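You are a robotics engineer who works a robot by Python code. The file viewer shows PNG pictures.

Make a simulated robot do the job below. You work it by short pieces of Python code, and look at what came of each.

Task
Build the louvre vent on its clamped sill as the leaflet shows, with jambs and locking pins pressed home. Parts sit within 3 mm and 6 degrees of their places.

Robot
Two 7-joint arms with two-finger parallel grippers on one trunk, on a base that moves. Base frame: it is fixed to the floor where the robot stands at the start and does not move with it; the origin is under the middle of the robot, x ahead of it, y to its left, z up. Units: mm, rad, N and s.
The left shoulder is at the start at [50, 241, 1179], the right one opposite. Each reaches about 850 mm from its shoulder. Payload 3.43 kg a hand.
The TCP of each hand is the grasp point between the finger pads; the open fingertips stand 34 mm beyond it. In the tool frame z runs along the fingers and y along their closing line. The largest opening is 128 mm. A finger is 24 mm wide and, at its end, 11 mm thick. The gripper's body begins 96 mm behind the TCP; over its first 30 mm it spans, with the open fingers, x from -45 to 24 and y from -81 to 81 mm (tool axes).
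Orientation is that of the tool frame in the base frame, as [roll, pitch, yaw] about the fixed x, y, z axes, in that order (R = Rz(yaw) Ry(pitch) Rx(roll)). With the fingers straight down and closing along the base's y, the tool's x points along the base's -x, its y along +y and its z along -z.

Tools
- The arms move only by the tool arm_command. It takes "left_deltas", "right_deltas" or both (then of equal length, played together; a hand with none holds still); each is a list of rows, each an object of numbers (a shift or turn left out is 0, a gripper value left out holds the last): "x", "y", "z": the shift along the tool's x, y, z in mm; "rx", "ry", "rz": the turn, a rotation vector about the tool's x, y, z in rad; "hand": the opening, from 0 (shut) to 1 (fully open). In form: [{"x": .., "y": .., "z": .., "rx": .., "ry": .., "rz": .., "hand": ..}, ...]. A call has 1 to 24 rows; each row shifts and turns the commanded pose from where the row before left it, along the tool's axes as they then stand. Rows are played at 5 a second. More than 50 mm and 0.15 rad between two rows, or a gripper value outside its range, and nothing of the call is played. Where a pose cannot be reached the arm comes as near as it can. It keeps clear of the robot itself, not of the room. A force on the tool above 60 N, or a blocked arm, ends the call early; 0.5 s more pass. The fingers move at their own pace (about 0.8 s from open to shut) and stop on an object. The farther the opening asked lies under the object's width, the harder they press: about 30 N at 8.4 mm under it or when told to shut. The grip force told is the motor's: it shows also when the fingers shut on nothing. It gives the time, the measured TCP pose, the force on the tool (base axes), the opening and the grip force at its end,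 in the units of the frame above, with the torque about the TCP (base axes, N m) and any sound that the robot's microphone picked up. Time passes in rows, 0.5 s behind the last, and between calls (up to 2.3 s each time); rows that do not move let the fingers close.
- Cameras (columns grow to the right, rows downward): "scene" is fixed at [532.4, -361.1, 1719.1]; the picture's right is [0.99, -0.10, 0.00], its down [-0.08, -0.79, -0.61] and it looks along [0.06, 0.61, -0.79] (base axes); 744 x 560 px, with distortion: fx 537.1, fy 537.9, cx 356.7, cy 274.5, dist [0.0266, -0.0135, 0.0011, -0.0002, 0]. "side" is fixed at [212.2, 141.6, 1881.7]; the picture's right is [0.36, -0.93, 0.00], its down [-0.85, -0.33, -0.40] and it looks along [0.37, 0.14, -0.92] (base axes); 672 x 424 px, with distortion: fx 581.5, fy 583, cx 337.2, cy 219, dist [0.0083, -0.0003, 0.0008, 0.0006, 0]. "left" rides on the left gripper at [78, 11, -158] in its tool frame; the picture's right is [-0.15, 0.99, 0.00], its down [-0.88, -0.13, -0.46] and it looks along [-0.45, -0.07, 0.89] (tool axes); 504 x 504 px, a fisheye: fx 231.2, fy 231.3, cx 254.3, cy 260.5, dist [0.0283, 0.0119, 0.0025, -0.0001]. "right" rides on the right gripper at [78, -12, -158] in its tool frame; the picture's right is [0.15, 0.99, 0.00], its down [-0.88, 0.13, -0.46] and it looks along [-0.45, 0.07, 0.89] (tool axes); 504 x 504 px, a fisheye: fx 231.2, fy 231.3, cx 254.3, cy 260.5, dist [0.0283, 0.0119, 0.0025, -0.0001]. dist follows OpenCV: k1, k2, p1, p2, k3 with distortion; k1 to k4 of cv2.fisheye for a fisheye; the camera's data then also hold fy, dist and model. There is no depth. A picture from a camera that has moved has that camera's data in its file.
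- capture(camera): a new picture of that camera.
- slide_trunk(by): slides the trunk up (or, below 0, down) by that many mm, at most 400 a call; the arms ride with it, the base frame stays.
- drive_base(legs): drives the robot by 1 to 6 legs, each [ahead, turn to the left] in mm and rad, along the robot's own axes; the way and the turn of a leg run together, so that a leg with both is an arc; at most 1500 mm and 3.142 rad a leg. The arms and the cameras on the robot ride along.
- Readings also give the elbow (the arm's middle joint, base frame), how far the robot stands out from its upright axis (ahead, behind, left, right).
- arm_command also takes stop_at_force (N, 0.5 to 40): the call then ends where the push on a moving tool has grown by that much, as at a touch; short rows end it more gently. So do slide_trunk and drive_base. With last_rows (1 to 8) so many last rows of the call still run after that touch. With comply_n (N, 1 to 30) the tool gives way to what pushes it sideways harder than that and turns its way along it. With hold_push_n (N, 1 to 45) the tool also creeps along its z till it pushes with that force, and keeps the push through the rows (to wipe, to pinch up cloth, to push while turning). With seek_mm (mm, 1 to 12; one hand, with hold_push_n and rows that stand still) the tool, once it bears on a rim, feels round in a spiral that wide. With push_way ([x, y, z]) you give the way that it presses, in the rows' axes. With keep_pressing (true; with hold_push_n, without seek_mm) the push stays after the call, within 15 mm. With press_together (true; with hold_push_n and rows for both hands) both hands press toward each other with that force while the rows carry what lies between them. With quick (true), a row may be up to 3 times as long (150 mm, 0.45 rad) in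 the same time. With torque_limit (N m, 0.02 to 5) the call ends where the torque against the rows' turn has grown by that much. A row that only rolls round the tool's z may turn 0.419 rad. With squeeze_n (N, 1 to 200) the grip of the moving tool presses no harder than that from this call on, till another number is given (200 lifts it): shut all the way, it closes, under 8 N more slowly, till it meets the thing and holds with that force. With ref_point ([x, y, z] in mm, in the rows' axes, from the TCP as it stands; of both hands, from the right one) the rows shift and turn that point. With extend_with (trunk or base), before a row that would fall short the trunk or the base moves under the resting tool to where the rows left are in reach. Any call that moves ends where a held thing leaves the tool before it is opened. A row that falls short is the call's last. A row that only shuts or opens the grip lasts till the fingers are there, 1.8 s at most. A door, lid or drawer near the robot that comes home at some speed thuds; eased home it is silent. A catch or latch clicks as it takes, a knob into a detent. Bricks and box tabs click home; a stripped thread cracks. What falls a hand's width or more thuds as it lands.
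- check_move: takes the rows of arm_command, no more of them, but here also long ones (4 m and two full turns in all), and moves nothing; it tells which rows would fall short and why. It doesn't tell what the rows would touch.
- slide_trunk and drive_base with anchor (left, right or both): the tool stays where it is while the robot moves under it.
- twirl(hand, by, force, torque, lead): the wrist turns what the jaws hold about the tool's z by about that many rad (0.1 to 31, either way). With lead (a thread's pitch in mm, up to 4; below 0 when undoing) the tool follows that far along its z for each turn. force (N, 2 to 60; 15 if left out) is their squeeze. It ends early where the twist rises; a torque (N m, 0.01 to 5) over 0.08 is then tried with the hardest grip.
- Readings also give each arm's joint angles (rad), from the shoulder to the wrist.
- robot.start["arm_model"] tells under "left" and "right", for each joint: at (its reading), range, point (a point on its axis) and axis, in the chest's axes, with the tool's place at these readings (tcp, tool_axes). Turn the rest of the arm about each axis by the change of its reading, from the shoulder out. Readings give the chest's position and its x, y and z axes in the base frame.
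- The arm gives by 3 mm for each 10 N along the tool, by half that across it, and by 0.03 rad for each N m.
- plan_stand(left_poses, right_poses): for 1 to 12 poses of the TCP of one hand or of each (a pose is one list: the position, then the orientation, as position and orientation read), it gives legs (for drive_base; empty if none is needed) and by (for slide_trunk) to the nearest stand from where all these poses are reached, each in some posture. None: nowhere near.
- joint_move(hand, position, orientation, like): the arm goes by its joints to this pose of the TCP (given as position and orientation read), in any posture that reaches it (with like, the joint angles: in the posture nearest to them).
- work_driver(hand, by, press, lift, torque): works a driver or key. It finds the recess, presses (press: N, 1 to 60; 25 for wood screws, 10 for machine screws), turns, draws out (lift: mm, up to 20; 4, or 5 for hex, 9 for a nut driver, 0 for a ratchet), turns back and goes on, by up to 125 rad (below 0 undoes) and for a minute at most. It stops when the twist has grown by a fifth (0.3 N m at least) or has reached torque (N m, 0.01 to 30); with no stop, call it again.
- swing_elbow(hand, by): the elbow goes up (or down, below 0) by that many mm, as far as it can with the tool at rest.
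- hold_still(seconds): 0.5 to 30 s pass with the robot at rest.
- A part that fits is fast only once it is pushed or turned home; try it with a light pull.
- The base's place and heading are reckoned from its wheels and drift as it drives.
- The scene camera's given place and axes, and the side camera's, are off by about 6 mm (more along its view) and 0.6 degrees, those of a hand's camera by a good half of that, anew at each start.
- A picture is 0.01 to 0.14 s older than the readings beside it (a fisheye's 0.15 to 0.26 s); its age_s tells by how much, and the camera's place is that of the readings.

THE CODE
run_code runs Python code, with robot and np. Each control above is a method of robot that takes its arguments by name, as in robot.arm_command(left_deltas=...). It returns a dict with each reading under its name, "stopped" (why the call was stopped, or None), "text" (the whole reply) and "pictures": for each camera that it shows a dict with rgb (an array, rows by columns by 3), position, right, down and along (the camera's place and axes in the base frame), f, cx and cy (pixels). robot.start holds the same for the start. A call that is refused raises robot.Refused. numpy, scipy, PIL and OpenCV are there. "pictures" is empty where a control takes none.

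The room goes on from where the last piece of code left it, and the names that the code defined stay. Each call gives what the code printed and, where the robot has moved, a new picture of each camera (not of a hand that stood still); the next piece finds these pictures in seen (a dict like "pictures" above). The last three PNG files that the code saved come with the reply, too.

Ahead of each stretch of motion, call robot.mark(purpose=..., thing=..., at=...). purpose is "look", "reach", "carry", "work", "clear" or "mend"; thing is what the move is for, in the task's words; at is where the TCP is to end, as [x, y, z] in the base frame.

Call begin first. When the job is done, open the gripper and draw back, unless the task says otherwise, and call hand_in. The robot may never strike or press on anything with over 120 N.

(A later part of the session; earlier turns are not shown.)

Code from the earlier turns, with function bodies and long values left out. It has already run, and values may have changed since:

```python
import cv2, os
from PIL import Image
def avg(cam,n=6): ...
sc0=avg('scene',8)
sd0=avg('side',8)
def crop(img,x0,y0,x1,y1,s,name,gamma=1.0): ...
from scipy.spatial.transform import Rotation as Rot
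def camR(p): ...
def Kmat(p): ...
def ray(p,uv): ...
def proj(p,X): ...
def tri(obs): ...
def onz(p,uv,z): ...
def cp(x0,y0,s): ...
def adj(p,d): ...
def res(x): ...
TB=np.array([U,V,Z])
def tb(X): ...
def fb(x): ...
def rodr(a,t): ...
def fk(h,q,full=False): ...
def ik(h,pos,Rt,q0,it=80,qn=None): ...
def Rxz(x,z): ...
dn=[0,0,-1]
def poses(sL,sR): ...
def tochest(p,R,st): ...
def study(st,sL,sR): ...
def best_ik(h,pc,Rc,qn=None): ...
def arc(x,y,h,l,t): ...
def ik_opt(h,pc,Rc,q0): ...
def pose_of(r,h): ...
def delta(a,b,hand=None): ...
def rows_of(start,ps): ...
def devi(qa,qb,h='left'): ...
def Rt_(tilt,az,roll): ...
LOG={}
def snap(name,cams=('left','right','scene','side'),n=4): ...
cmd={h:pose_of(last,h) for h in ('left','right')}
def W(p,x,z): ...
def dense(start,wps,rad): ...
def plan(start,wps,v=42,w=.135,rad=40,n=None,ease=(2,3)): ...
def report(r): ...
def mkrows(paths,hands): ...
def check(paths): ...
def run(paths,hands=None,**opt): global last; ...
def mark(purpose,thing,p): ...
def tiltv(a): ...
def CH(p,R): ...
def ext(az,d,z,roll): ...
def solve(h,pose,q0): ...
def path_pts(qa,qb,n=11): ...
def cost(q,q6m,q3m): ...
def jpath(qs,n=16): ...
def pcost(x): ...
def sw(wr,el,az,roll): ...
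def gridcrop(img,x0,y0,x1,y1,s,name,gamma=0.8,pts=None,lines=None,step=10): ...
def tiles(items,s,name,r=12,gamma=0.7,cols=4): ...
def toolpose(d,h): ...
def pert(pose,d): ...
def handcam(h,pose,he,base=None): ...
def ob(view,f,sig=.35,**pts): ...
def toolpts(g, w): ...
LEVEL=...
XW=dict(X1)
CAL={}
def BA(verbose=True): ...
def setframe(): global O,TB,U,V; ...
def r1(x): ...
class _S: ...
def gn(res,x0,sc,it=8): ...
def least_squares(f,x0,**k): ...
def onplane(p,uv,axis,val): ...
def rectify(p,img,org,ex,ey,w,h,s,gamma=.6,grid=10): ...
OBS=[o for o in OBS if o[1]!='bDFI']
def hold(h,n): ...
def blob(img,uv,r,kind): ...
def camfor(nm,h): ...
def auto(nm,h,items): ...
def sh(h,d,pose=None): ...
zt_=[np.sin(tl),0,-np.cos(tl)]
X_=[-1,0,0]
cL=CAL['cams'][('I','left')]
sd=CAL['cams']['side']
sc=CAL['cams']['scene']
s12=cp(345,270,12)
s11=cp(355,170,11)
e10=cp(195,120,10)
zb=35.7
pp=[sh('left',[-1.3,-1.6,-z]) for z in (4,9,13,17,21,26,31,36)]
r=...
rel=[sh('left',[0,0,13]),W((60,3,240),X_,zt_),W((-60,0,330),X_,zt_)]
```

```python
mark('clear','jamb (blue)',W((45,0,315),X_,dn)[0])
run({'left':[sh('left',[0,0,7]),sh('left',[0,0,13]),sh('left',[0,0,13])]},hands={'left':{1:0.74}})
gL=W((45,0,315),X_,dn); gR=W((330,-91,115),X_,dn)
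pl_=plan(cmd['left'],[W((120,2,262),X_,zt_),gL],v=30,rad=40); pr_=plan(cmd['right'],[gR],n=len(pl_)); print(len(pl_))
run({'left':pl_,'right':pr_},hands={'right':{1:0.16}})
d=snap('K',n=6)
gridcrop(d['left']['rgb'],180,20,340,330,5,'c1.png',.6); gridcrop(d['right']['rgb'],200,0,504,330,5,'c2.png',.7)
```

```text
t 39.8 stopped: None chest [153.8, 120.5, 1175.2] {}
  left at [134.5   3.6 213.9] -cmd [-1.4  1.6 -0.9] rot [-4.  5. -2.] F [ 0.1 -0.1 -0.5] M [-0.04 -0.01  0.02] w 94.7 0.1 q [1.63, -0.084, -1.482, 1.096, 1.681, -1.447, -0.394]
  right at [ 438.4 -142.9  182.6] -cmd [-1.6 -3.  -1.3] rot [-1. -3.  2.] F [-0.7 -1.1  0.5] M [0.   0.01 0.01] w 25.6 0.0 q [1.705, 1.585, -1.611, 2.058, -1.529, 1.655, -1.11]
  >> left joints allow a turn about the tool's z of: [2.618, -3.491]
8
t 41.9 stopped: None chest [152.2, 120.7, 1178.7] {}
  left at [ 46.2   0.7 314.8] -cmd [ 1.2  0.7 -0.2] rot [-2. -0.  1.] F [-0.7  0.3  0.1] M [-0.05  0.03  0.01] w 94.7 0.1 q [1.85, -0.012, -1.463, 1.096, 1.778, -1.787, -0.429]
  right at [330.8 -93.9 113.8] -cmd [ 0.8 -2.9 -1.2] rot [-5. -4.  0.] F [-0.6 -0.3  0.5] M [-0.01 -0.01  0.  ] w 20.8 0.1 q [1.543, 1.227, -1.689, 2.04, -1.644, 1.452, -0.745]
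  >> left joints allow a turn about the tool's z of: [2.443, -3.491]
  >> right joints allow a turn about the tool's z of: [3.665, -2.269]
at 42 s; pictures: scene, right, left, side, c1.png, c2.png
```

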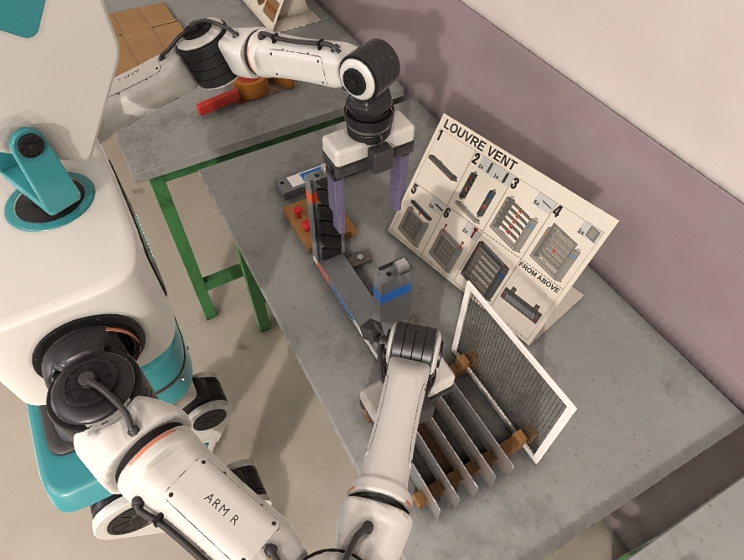

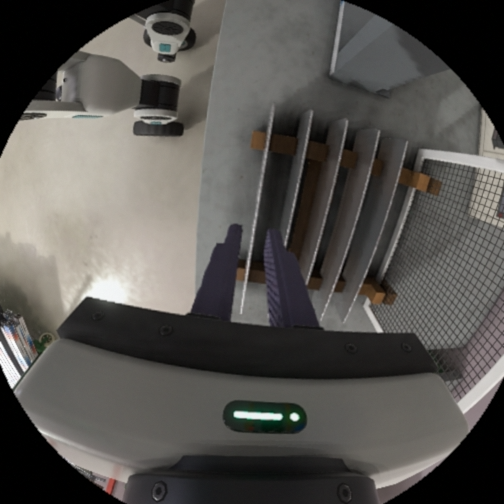

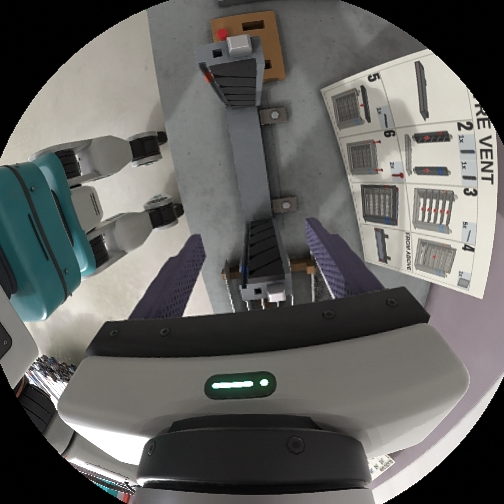

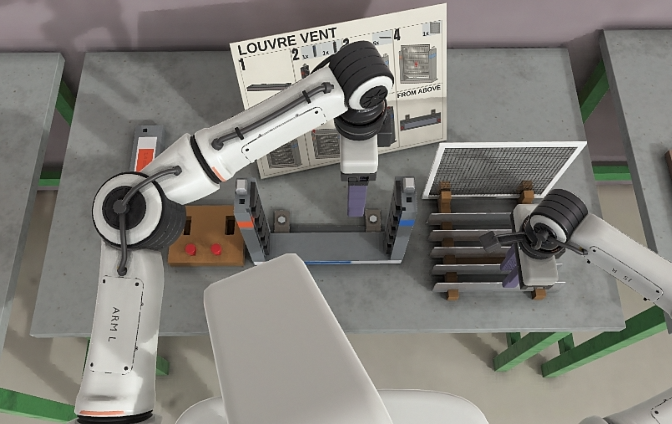

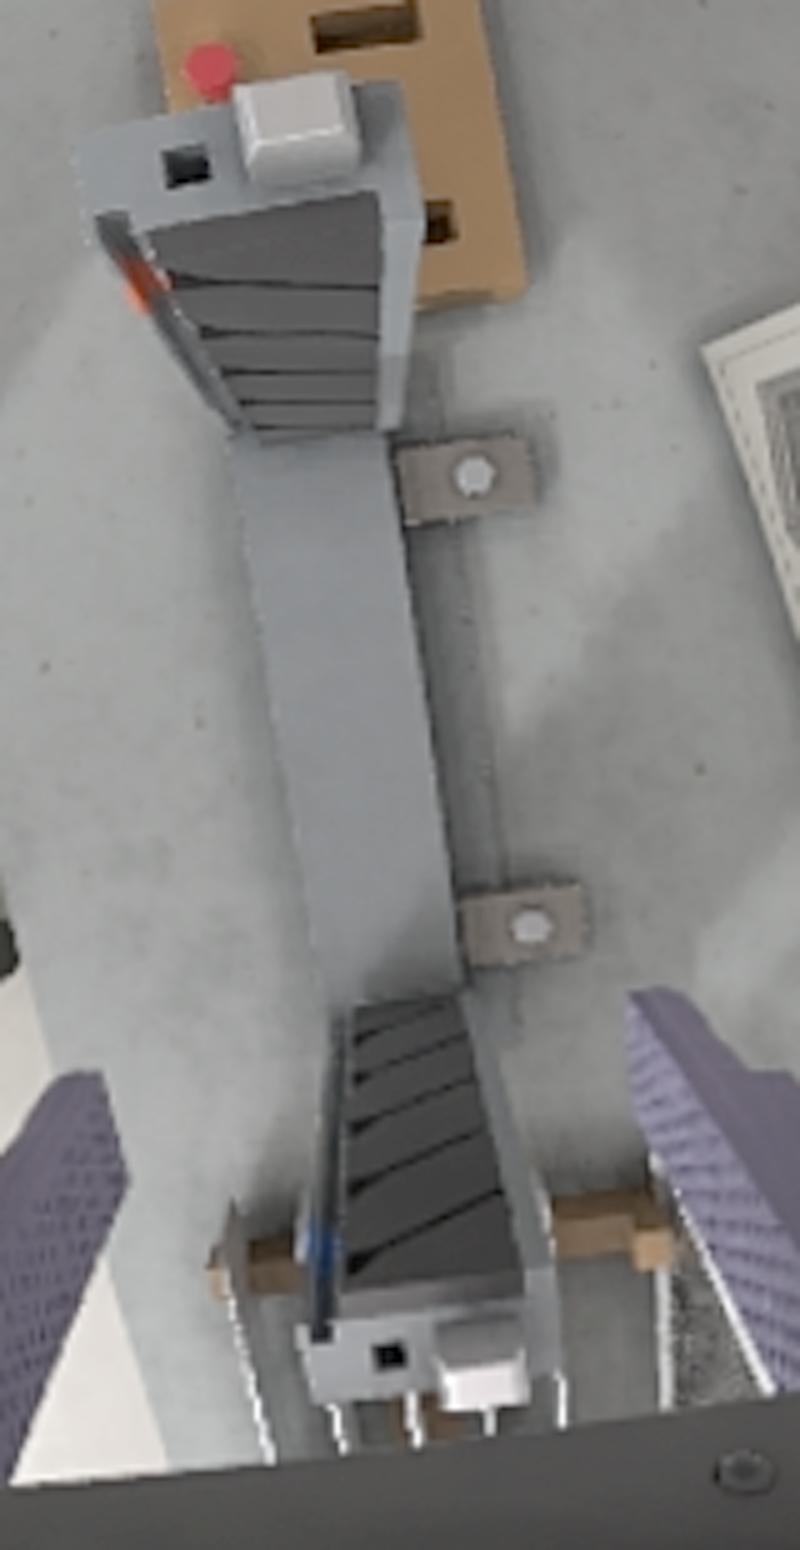

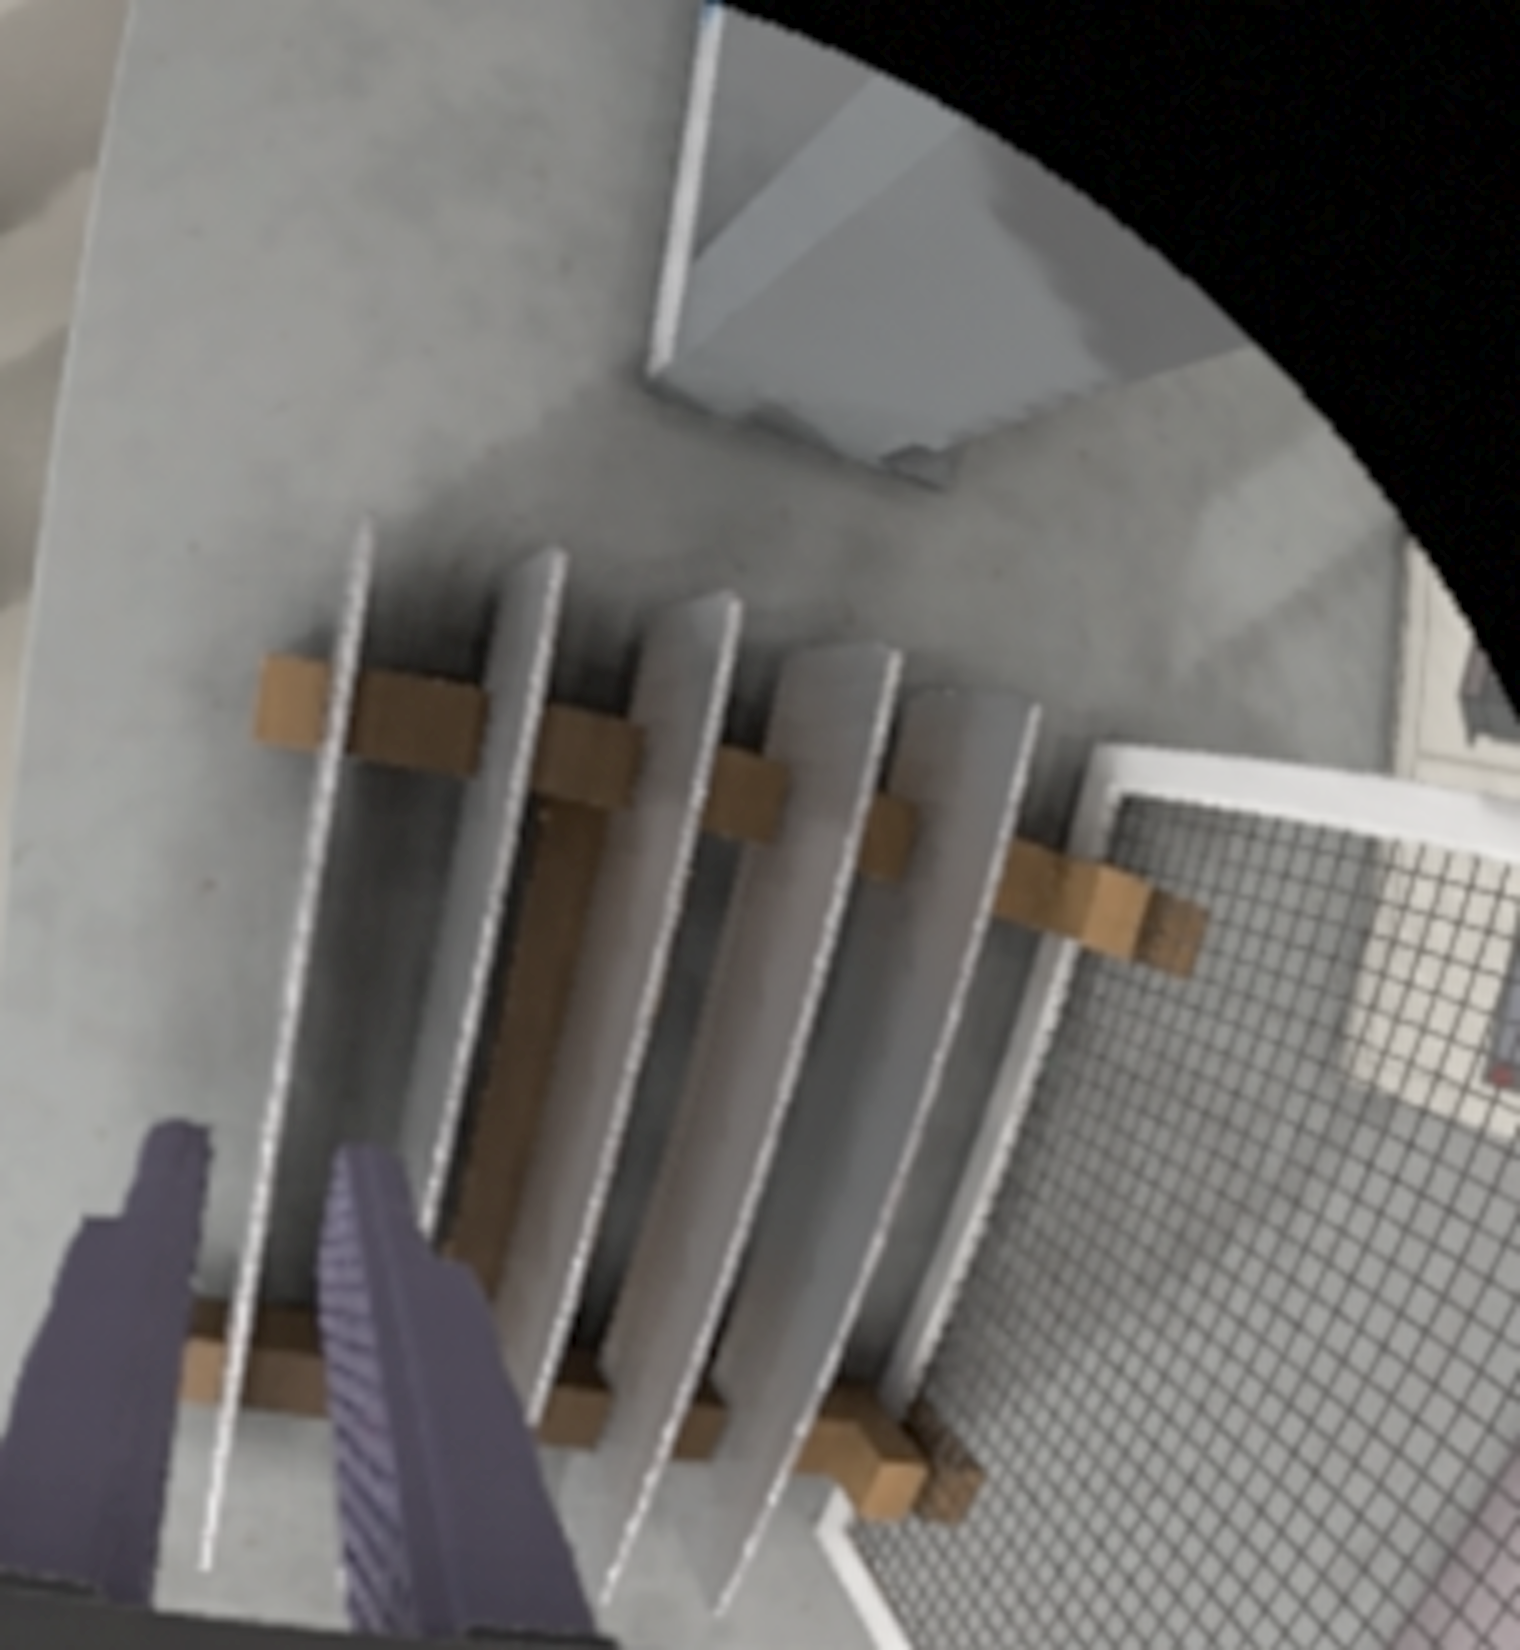

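```python
k5=cp(200,0,5)
ob(('K','right'),k5,.45,s1L=(367,520),s2L=(558,549),s3L=(736,596),s4L=(897,651),s5L=(1037,705),s1R=(204,1571),s4R=(604,1606),s5R=(717,1616),meshBL=(1093,745),meshBR=(816,1531))
auto('K','left',dict(boltR=(6,'bright'),boltL=(6,'bright'),pinR=(8,'red')))
l5=cp(180,20,5)
def addblob(view,k,uv,r,kind,sig=.3):
    img=LOG[view[0]][view[1]]['rgb']; q=blob(img,uv,r,kind); q=blob(img,q,r,kind); OBS.append((view if view[1] in('left','right') else view[1],k,q,sig)); return q
addblob(('K','left'),'JL',l5(187,166),7,'dark'); addblob(('K','left'),'JR',l5(390,1355),5,'dark')
addblob(('G','left'),'JL',(235,271),8,'dark'); auto('G','left',dict(pinL=(9,'red'),pinR=(9,'red'),holeBlue=(9,'dark')))
for cam in ('side','scene'):
    for k,p in (('JL',(-137.3,-8.5,232)),('JR',(137.3,-8.5,232))):
        uv=proj(CAL['cams'][cam],fb(p))[0]; print(cam,k,addblob(('K',cam),k,uv,3,'dark',.35)-uv)
LEVEL.append((['JL','JR'],.3))
BA(); setframe()
for k in ['JL','JR','holeBlue','boltL','boltR','s1L','s1R','s2L','s2R','s3L','s3R','s4L','s4R','s5L','s5R','meshTL','meshTR','meshBL','meshBR']: print(k,tb(XW[k]),CAL['sd'][k])
for h in('left','right'): print(h,'tcp',tb(CAL['ps'][('K',h)][0]),tb(cmd[h][0]),(TB@CAL['ps'][('K',h)][1]).ravel()*1000)
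```

```text
boltR [-0.05 -0.22]
boltL [-0.12 -0.96]
pinR [3.68 8.46]
pinL [-0.61 -0.14]
pinR [-0.38  0.09]
holeBlue [-1.05 -0.69]
side JL [-0.39 -0.48]
side JR [-0.12 -0.65]
scene JL [ 0.16 -0.67]
scene JR [ 0.24 -0.67]
cost 128.71238793997264 n 286
[[ 3.71 -1.08  1.13 -3.86  4.98  2.3 ]
 [-1.45  2.03  0.55  4.5   6.44 -8.35]
 [-1.24  0.33 -4.94 -1.69 -0.83  3.52]
 [-3.3   1.99  5.16  1.94 -1.43  1.9 ]]
[[0.37 0.18 0.69 1.03 1.24 1.02]
 [0.37 0.17 0.68 0.92 1.26 1.11]]
g [  11.55    1.04   33.87   53.01   29.02 -105.46   23.54] odo [  1.78   0.75 -12.72]
('A', 'right') [ 0.03 -0.16  0.28 -0.23 -0.24 -0.58]
('C', 'left') [-0.3  -0.11  0.09 -0.81 -0.08 -0.08]
('C', 'right') [-0.74 -0.13 -0.23 -0.22  0.72  0.17]
('D', 'left') [-0.42 -0.55  0.48 -0.54 -0.07  0.  ]
('E', 'left') [-0.47 -0.04 -0.23 -0.2   0.39  0.25]
('G', 'left') [ 0.31 -0.09 -0.15  0.06 -0.48 -0.66]
('H', 'left') [ 0.28  0.16 -0.36 -0.2   0.13  0.27]
('I', 'left') [ 0.39  1.03  0.29  1.9  -0.54 -0.35]
('K', 'left') [-0.16 -0.26 -0.04  0.01  0.77  0.22]
('K', 'right') [ 1.06  0.14 -0.16  0.01 -0.4  -0.48]
side rms 0.23 []
scene rms 0.28 []
('C', 'left') rms 0.15 []
('A', 'right') rms 0.49 [('s2L', array([-1.4, -0.5]))]
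('C', 'right') rms 0.26 []
('D', 'left') rms 0.15 []
('E', 'left') rms 0.29 []
('H', 'left') rms 0.17 []
('I', 'left') rms 0.36 []
('K', 'right') rms 0.19 []
('K', 'left') rms 2.86 [('pinR', array([-3.3, -8.3]))]
('G', 'left') rms 0.10 []
O [600.9  302.56 783.63] yaw 21.15361309426749
JL [-137.7    -7.96  233.87] [0.31 0.42 0.78]
JR [137.31  -7.92 233.93] [0.44 0.52 0.81]
holeBlue [-289.8    36.99  232.23] [0.31 0.42 0.7 ]
boltL [-94.9   62.95  -8.22] [0.48 0.55 1.03]
boltR [94.73 62.75 -8.19] [0.53 0.5  1.03]
s1L [208.64 -91.44  35.68] [0.54 0.57 1.11]
s1R [453.07 -91.52  36.04] [0.61 0.71 1.09]
s2L [207.45 -54.97  35.63] [0.49 0.56 1.1 ]
s2R [452.31 -54.76  35.8 ] [0.75 0.73 1.13]
s3L [207.48 -18.55  35.75] [0.54 0.6  1.12]
s3R [452.48 -18.92  35.8 ] [0.8  0.73 1.13]
s4L [208.1   17.96  35.79] [0.6  0.64 1.12]
s4R [452.49  17.41  35.72] [0.78 0.69 1.1 ]
s5L [208.15  54.06  35.87] [0.7  0.7  1.12]
s5R [453.04  53.16  35.65] [0.85 0.69 1.1 ]
meshTL [200.11 109.93 214.33] [1.08 1.01 1.57]
meshTR [459.34 110.61 214.39] [1.15 0.86 1.53]
meshBL [201.54 112.08 -18.6 ] [1.24 1.12 2.22]
meshBR [459.85 112.12 -19.28] [1.29 0.75 1.85]
left tcp [ 46.71   1.07 314.6 ] [ 45.23   0.55 314.82] [-1000.      -1.6     -0.21    -1.6   1000.      -2.55     0.21    -2.55 -1000.  ]
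right tcp [330.45 -91.83 113.83] [330.3  -90.24 114.82] [-999.99   -0.07    4.05   -0.09  999.99   -5.11   -4.05   -5.11 -999.98]
at 42 s; pictures: none, as the robot has not moved
```

```python
OBS=[o for o in OBS if not(o[0]==('K','left') and o[1]=='pinR')]
BA(False); setframe()
from scipy.ndimage import map_coordinates
def sample(cam,img,X): 
    uv=proj(cam,fb(np.array(X).reshape(-1,3))); g=img.astype(np.float32).mean(2) if img.ndim==3 else img
    return map_coordinates(g,[uv[:,1],uv[:,0]],order=3 if len(uv)>50 else 1,mode='nearest').reshape(np.array(X).shape[:-1])
def slotfit(cam,img,u,ks=range(5),vs=(0,24),dz0=0):
    out=[]
    for k in ks:
        dz=np.arange(-9,9.01,.25); v=np.linspace(*vs,25)
        X=np.zeros((len(v),len(dz),3)); X[...,0]=u; X[...,1]=v[:,None]; X[...,2]=36.3+dz0+44*k-.7*(v[:,None]+4.7)+dz
        g=sample(cam,img,X); o=[]
        for part in (g,g[:12],g[13:]):
            m=part.mean(0); w=np.clip(np.median(m)-m-.3*(np.median(m)-m.min()),0,None); o.append((w*dz).sum()/w.sum())
        out.append(o)
    return np.array(out).T
print('K-left, orange',slotfit(CAL['cams'][('K','left')],LOG['K']['left']['rgb'],-117.3))
print('K-left, blue',slotfit(CAL['cams'][('K','left')],LOG['K']['left']['rgb'],117.2))
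print('scene H, orange',slotfit(CAL['cams']['scene'],LOG['H']['scene']['rgb'],-117.3))
for k in ['JL','JR','s1L','s1R']: print(k,tb(XW[k]))
cR=CAL['cams'][('K','right')]
c=rectify(cR,LOG['K']['right']['rgb'],(195,54,50),(1,0,0),(0,0,-1),140,90,8,gamma=.8); c2=rectify(CAL['cams'][('C','right')],LOG['C']['right']['rgb'],(195,17,50),(1,0,0),(0,0,-1),140,90,8,gamma=.8)
Image.fromarray(np.vstack([c,c2])).save('c1.png')
```

```text
O [600.9  302.49 783.82] yaw 21.15002334224385
K-left, orange [[-1.9   0.28  0.75  2.13  0.85]
 [-1.02  0.72  0.66  1.91  0.91]
 [-2.81 -0.24  0.93  2.28  0.83]]
K-left, blue [[-5.19 -2.47 -1.89 -1.25 -0.96]
 [-4.96 -2.21 -1.99 -1.19 -0.84]
 [-5.45 -2.96 -1.84 -1.34 -1.13]]
scene H, orange [[-1.34 -1.07 -1.41 -1.2  -0.99]
 [-1.5  -0.77 -1.22 -1.25 -0.9 ]
 [-1.15 -1.28 -1.66 -1.16 -1.1 ]]
JL [-137.62   -7.86  233.41]
JR [137.42  -7.8  233.53]
s1L [208.61 -91.39  35.55]
s1R [453.05 -91.48  35.91]
at 42 s; pictures: c1.png
```

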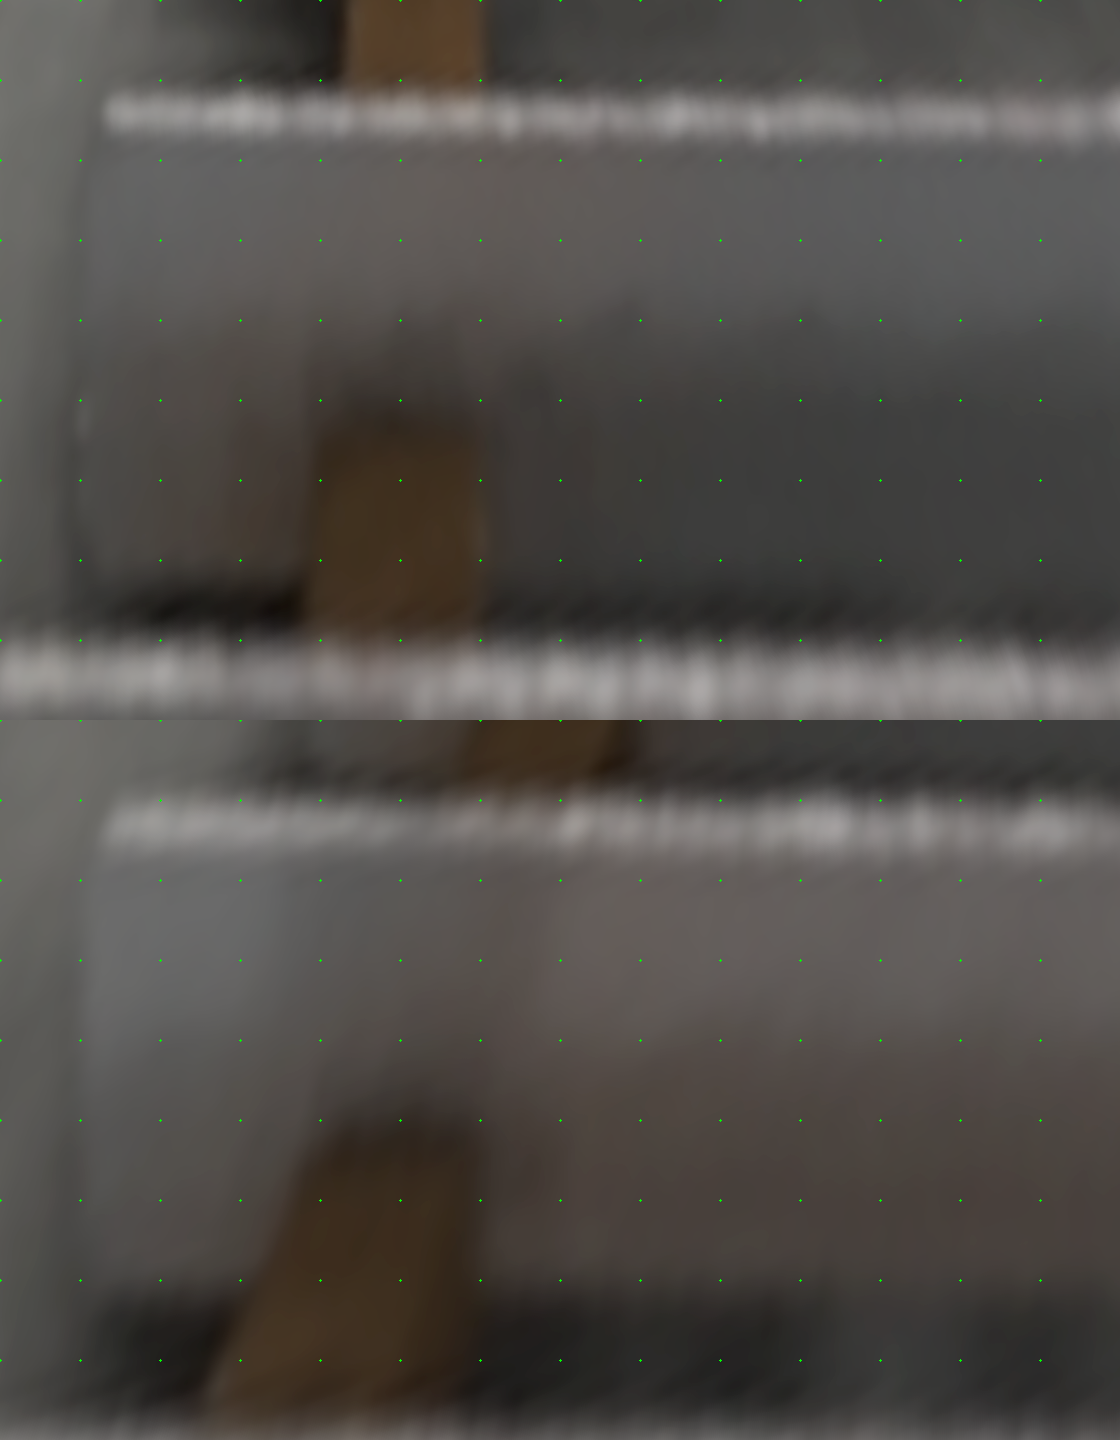

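```python
def stretch(c):
    c=c.astype(np.float32); lo,hi=np.percentile(c,1),np.percentile(c,99); return np.clip((c-lo)/(hi-lo)*255,0,255).astype(np.uint8)
def rect2(p,img,org,ex,ey,w,h,s,grid=10):
    c=np.ascontiguousarray(stretch(rectify(p,img,org,ex,ey,w,h,s,gamma=1,grid=0)))
    for x in np.arange(0,w,grid):
        for y in np.arange(0,h,grid): cv2.circle(c,(int(x*s),int(y*s)),1,(0,255,0),-1)
    c[:,:2]=255; c[:2]=255
    return c
cams=CAL['cams']
L_=[(cams[('K','right')],LOG['K']['right']['rgb'],53),(cams[('C','right')],LOG['C']['right']['rgb'],-19.5),(cams['side'],sd0['rgb'],-92.4),(cams['side'],sd0['rgb'],53),(cams[('A','right')],LOG['A']['right']['rgb'],-92.4)]
R_=[(cams['scene'],sc0['rgb'],-92.4),(cams['scene'],sc0['rgb'],-19.8),(cams['scene'],sc0['rgb'],52.3),(cams['side'],sd0['rgb'],-92.4),(cams[('C','right')],LOG['C']['right']['rgb'],52.3)]
Image.fromarray(np.vstack([np.hstack([rect2(c,im,(190,v,50),(1,0,0),(0,0,-1),40,90,7) for c,im,v in L_]),np.hstack([rect2(c,im,(430,v,50),(1,0,0),(0,0,-1),40,90,7) for c,im,v in R_])])).save('c1.png')
```

```text
at 42 s; pictures: c1.png
```

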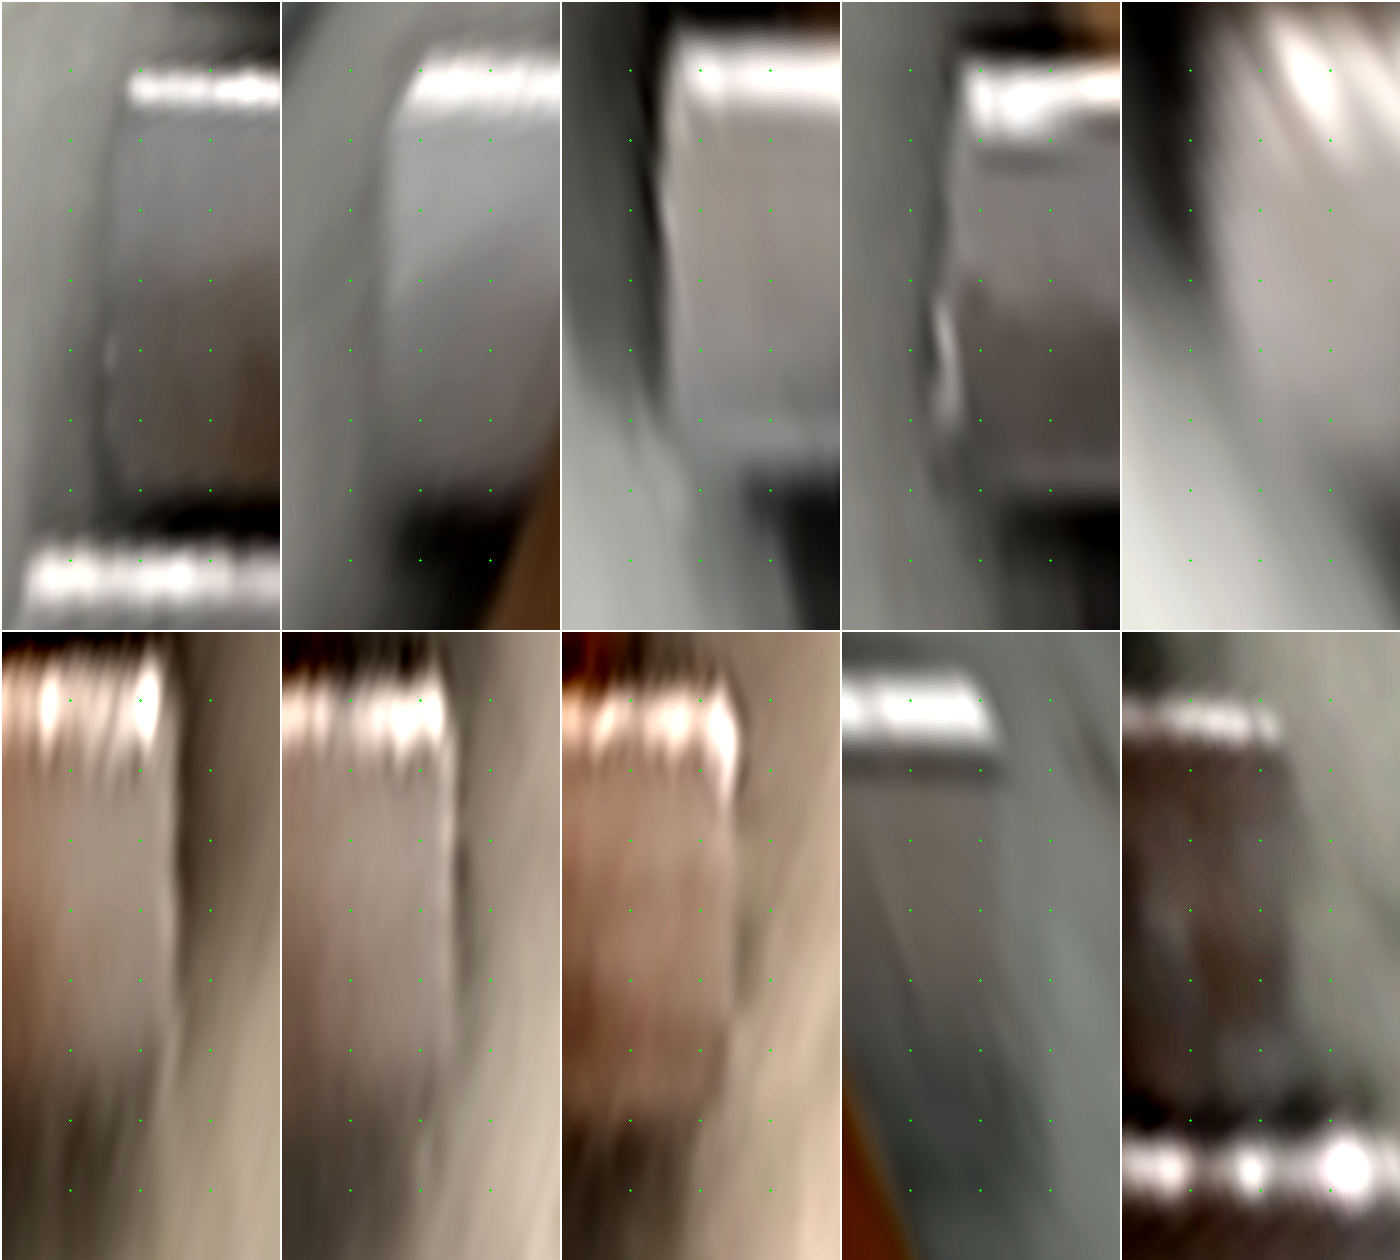

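```python
for h in('left','right'): cmd[h]=CAL['ps'][('K',h)]
gL=W((-393,90,170),[0,1,0],tiltv(.2)); gR=W((330.4,-91.3,47.5),X_,dn)
pl_=plan(cmd['left'],[W((-230,30,325),[-1,1,0],dn),gL],v=42,rad=120); pr_=plan(cmd['right'],[gR],n=10); print(len(pl_),[tuple(tb(p[0]).round().astype(int).tolist()) for p in pl_])
mark('reach','slat 1',gR[0]); run({'left':pl_,'right':pr_})
d=snap('L',n=5)
gridcrop(d['right']['rgb'],200,40,400,330,5,'c2.png',.7)
```

```text
15 [(33, 3, 315), (5, 5, 316), (-36, 10, 317), (-77, 14, 319), (-118, 18, 321), (-159, 24, 319), (-199, 30, 311), (-236, 38, 298), (-269, 46, 280), (-299, 55, 259), (-326, 65, 234), (-353, 75, 208), (-373, 83, 189), (-386, 88, 176), (-393, 90, 170)]
t 45.4 stopped: None chest [152.3, 119.2, 1179.1] {}
  left at [-394.7   89.   171.5] -cmd [-1.7 -1.   1.5] rot [1. 5. 3.] F [ 0.3 -0.  -0.1] M [-0.02 -0.    0.01] w 94.7 0.1 q [1.546, 0.972, -1.51, 1.332, 1.475, -1.419, -2.782]
  right at [329.6 -90.5  46.7] -cmd [-0.8  0.8 -0.8] rot [3. 4. 1.] F [-0.5  0.1 -0.2] M [ 0.01 -0.    0.02] w 20.8 0.1 q [1.417, 1.189, -1.766, 1.979, -1.763, 1.281, -0.744]
  >> left joints allow a turn about the tool's z of: [0.175, -5.76]
  >> right joints allow a turn about the tool's z of: [3.665, -2.269]
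at 45 s; pictures: scene, right, left, side, c2.png
```

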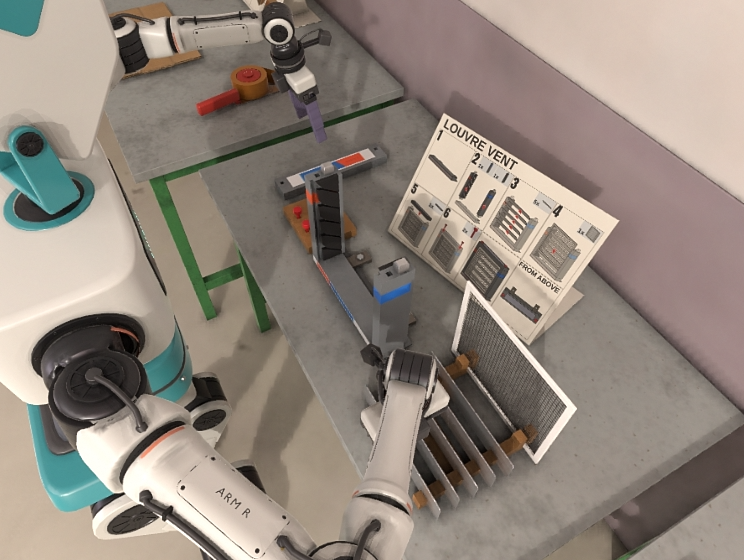

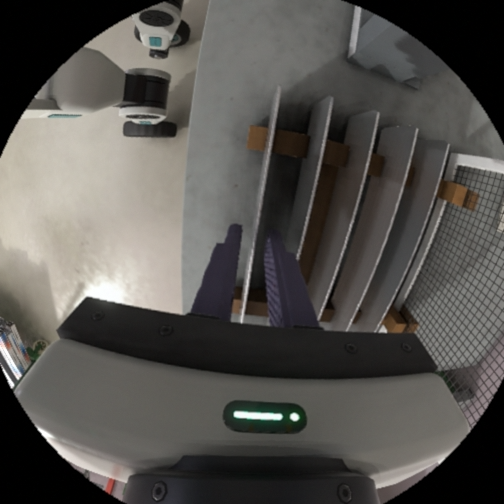

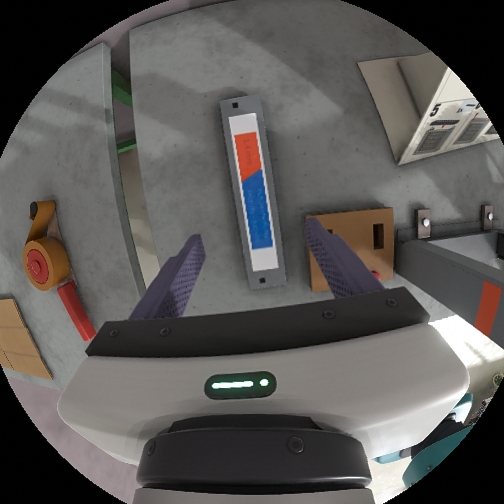

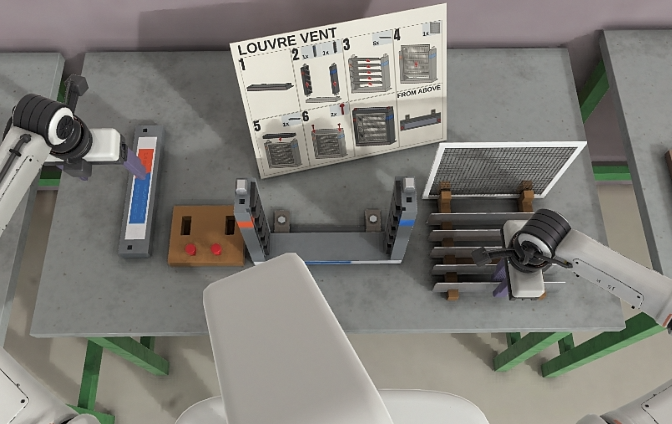

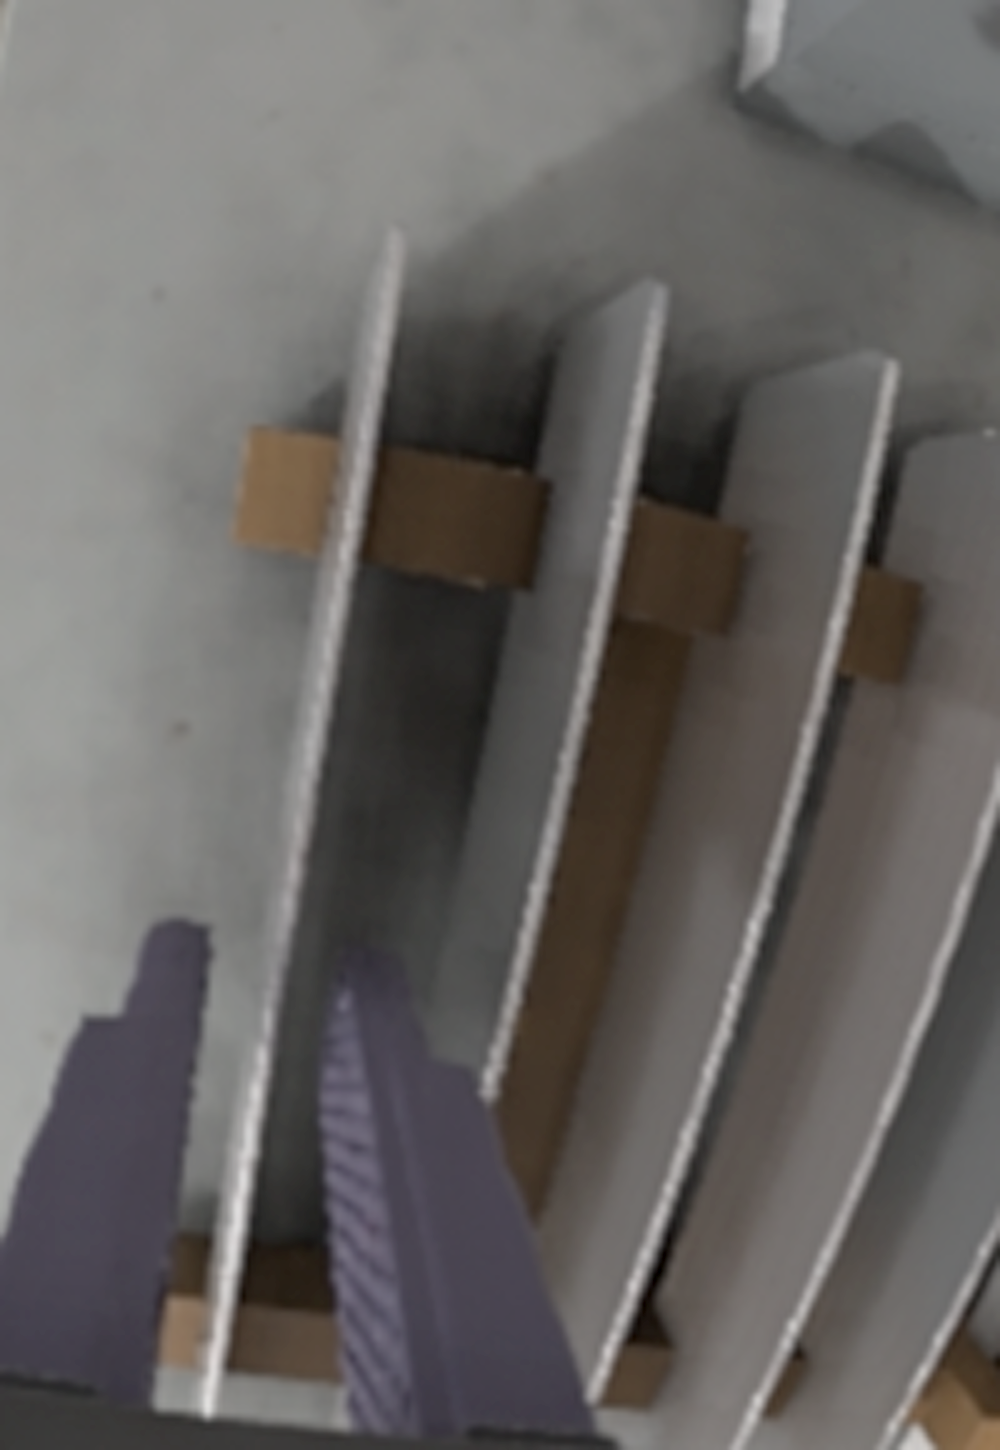

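```python
ob(('L','right'),cp(200,40,5),.45,s1L=(397,229),s2L=(660,282),s3L=(890,360))
auto('L','left',dict(headNear=(5,'dark'),headFar=(6,'dark'),boltL=(5,'bright')))
BA(False); setframe()
pR=CAL['ps'][('L','right')]; print('tcp',tb(pR[0]),'slat',tb(XW['s1L']),tb(XW['s1R']),'in tool',(XW['s1L']-pR[0])@pR[1],(XW['s1R']-pR[0])@pR[1])
A35=np.radians(35); SD=np.array([0,np.cos(A35),-np.sin(A35)]); SN=np.array([0,np.sin(A35),np.cos(A35)])
def slotz(k,v): return 35.4+44*k-np.tan(A35)*(v+4.7)
def inpose(k,v,L=67,u=0,n=0): return W(np.array([u,v,slotz(k,v)])-L*SD+n*SN,X_,SD)
for k in range(5):
    seq=[sh('right',[0,0,40]),W((200,-110,110+30*k),X_,[0,.6,-.8]),inpose(k,-40),inpose(k,27)]
    print(k,robot.check_move(right_deltas=rows_of(cmd['right'],seq))['text'][:300])
```

```text
headNear [-0.85  0.19]
headFar [-0.62 -0.4 ]
boltL [0.3  0.62]
O [600.95 302.74 784.05] yaw 21.162386071213746
tcp [330.14 -90.71  46.72] slat [208.41 -91.33  35.74] [453.03 -91.53  36.03] in tool [121.69  -0.45  11.36] [-122.92   -1.03   10.3 ]
0 right hand would fall short: row 2, 3 (row 2: joint 4 at its end (1 is at the shoulder); short by 27.0 mm and 0.122 rad; another posture of the arm reaches the last pose; with extend_with the robot looks for a place from which the rows are in reach)
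1 right hand would fall short: row 2, 3 (row 2: joint 4 at its end (1 is at the shoulder); short by 36.0 mm and 0.157 rad; another posture of the arm reaches the last pose; with extend_with the robot looks for a place from which the rows are in reach)
2 right hand would fall short: row 2, 3 (row 2: joint 4 at its end (1 is at the shoulder); short by 45.0 mm and 0.175 rad; another posture of the arm reaches the last pose; with extend_with the robot looks for a place from which the rows are in reach)
3 right hand would fall short: row 2, 3 (row 2: joint 4 at its end (1 is at the shoulder); short by 51.0 mm and 0.192 rad; another posture of the arm reaches the last pose; with extend_with the robot looks for a place from which the rows are in reach)
4 right hand would fall short: row 2, 3 (row 2: joint 4 at its end (1 is at the shoulder); short by 57.0 mm and 0.192 rad; another posture of the arm reaches the last pose; with extend_with the robot looks for a place from which the rows are in reach)
at 45 s; pictures: scene, side
```

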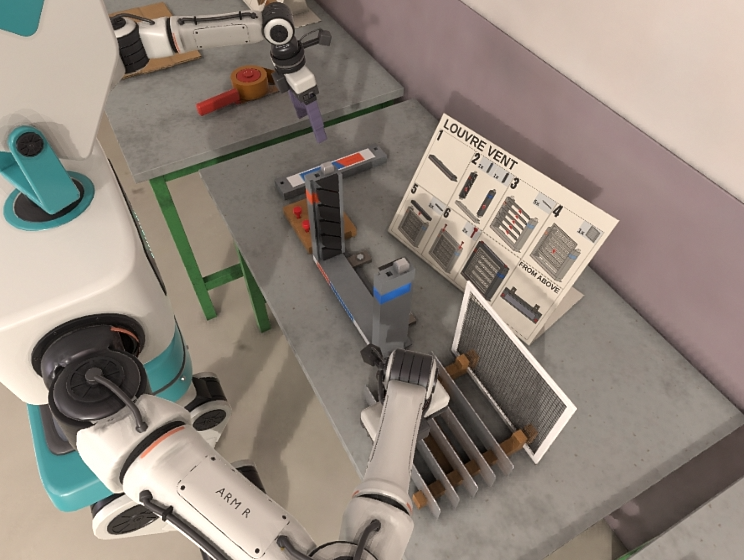

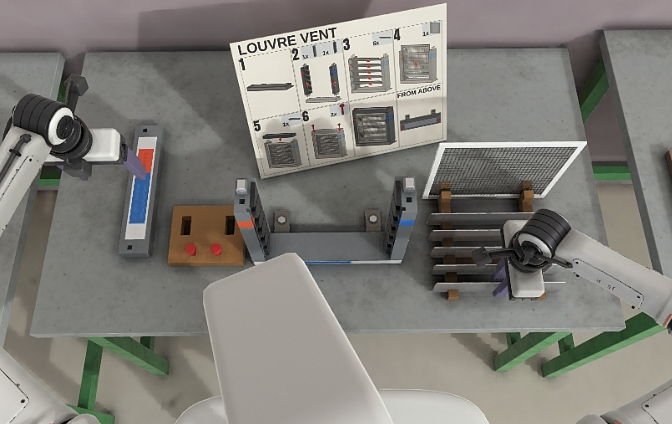

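```python
for k in range(5):
    seq=[sh('right',[0,0,40]),W((170,-90,110+25*k),X_,tiltv(.15)),W((80,-85,105+38*k),X_,tiltv(.5)),inpose(k,-40),inpose(k,-33),inpose(k,27)]
    print(k,robot.check_move(right_deltas=rows_of(cmd['right'],seq))['text'][:300])
```

```text
0 every row is in reach
1 every row is in reach
2 every row is in reach
3 every row is in reach
4 every row is in reach
at 45 s; pictures: scene, side
```

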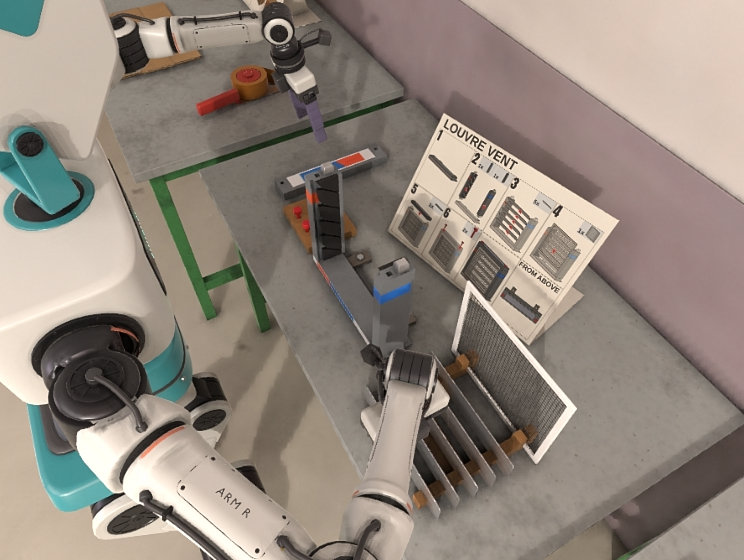

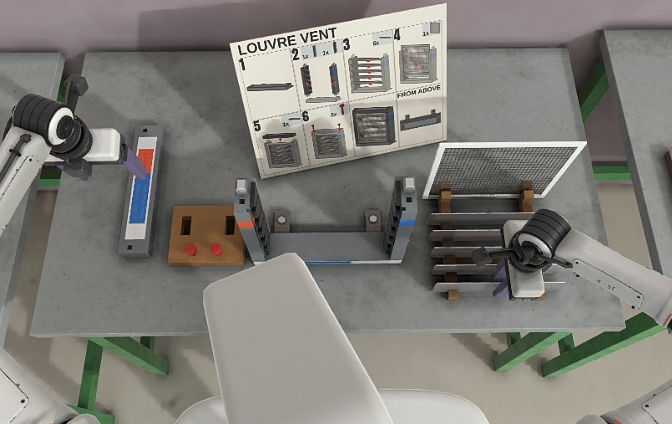

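```python
def boxpts(lo,hi,st=12):
    ax=[np.linspace(a,b,max(2,int(np.ceil((b-a)/st))+1)) for a,b in zip(lo,hi)]; return np.array(np.meshgrid(*ax)).reshape(3,-1).T
def gparts(h,w,held=None):
    s_=1 if h=='left' else -1
    G={'body':boxpts((-24,-63,-140),(24,63,-96)),'conn':boxpts((-45,-14,-135),(-24,14,-96)),'wrist':boxpts((-40,-40,-285),(40,40,-140),20),'cam':boxpts((58,11*s_-20,-185),(100,11*s_+20,-140)),
       'fing':np.vstack([boxpts((-12,w/2,5),(12,w/2+11,34),6),boxpts((-12,-w/2-11,5),(12,-w/2,34),6),boxpts((-12,w/2,-96),(12,w/2+18,5)),boxpts((-12,-w/2-18,-96),(12,-w/2,5))])}
    if held is not None: G['held']=held
    return G
BOX={'jambL':((-150,-29,0),(-117,37,250)),'jambR':((117,-29,0),(150,37,250)),'sill':((-150,-30,-30),(150,30,0)),'mesh':((199,108,-20),(461,114,215)),'rack':((230,-110,-30),(432,105,1)),'table':((-580,-168,-60),(580,520,-22))}
for i in range(5): BOX['slat%d'%(i+1)]=((205,-92.5+36.3*i,-20),(455,-90.3+36.3*i,36))
def clear(h,ps,w,held=None,skip=(),thr=15,start=None):
    G=gparts(h,w,held); out={}; pp=[]; a=start or cmd[h]
    for b in ps:
        pp+=[((a[0]+b[0])/2,a[1]@Rot.from_rotvec(Rot.from_matrix(a[1].T@b[1]).as_rotvec()/2).as_matrix()),b]; a=b
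    for i,(p,R) in enumerate(pp):
        for gk,Pt in G.items():
            X=tb(p+Pt@R.T)
            for bk,(lo,hi) in BOX.items():
                if (gk,bk) in skip or bk in skip: continue
                dd=np.linalg.norm(np.maximum(np.maximum(np.array(lo)-X,X-np.array(hi)),0),axis=1).min()
                if dd<out.get((gk,bk),(thr,))[0]: out[(gk,bk)]=(round(float(dd),1),i//2)
    print('near:',out)
SL=boxpts((-125,-1,11),(125,1,67),8)
cmd['right']=pR
del BOX['slat1']
def carry_path(k,start,pre,extra=[]):
    wp=extra+[W((200,-108,108+20*k),X_,tiltv(.12)),W((85,-100,108+39*k),X_,tiltv(.5)),inpose(k,-52),pre]
    return wp
pre=inpose(0,-35,66,u=-.6)
pp=plan(cmd['right'],carry_path(0,None,pre,[sh('right',[0,0,48])]),v=36,w=.12,rad=[22,60,50,9],ease=(4,3)); print(len(pp),[tuple(tb(p[0]).round().astype(int).tolist()) for p in pp])
clear('right',pp,2,SL); r=check({'right':pp})
```

```text
16 [(330, -91, 54), (330, -91, 68), (326, -91, 88), (301, -95, 98), (266, -99, 101), (231, -103, 105), (196, -105, 107), (160, -105, 108), (125, -103, 108), (94, -102, 108), (68, -102, 108), (44, -103, 107), (22, -105, 107), (6, -106, 107), (0, -96, 100), (-1, -89, 94)]
near: {('held', 'rack'): (0.0, 0), ('held', 'table'): (4.9, 0), ('held', 'jambL'): (4.6, 15), ('held', 'jambR'): (4.6, 15)}
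check: every row is in reach
at 45 s; pictures: scene, side
```

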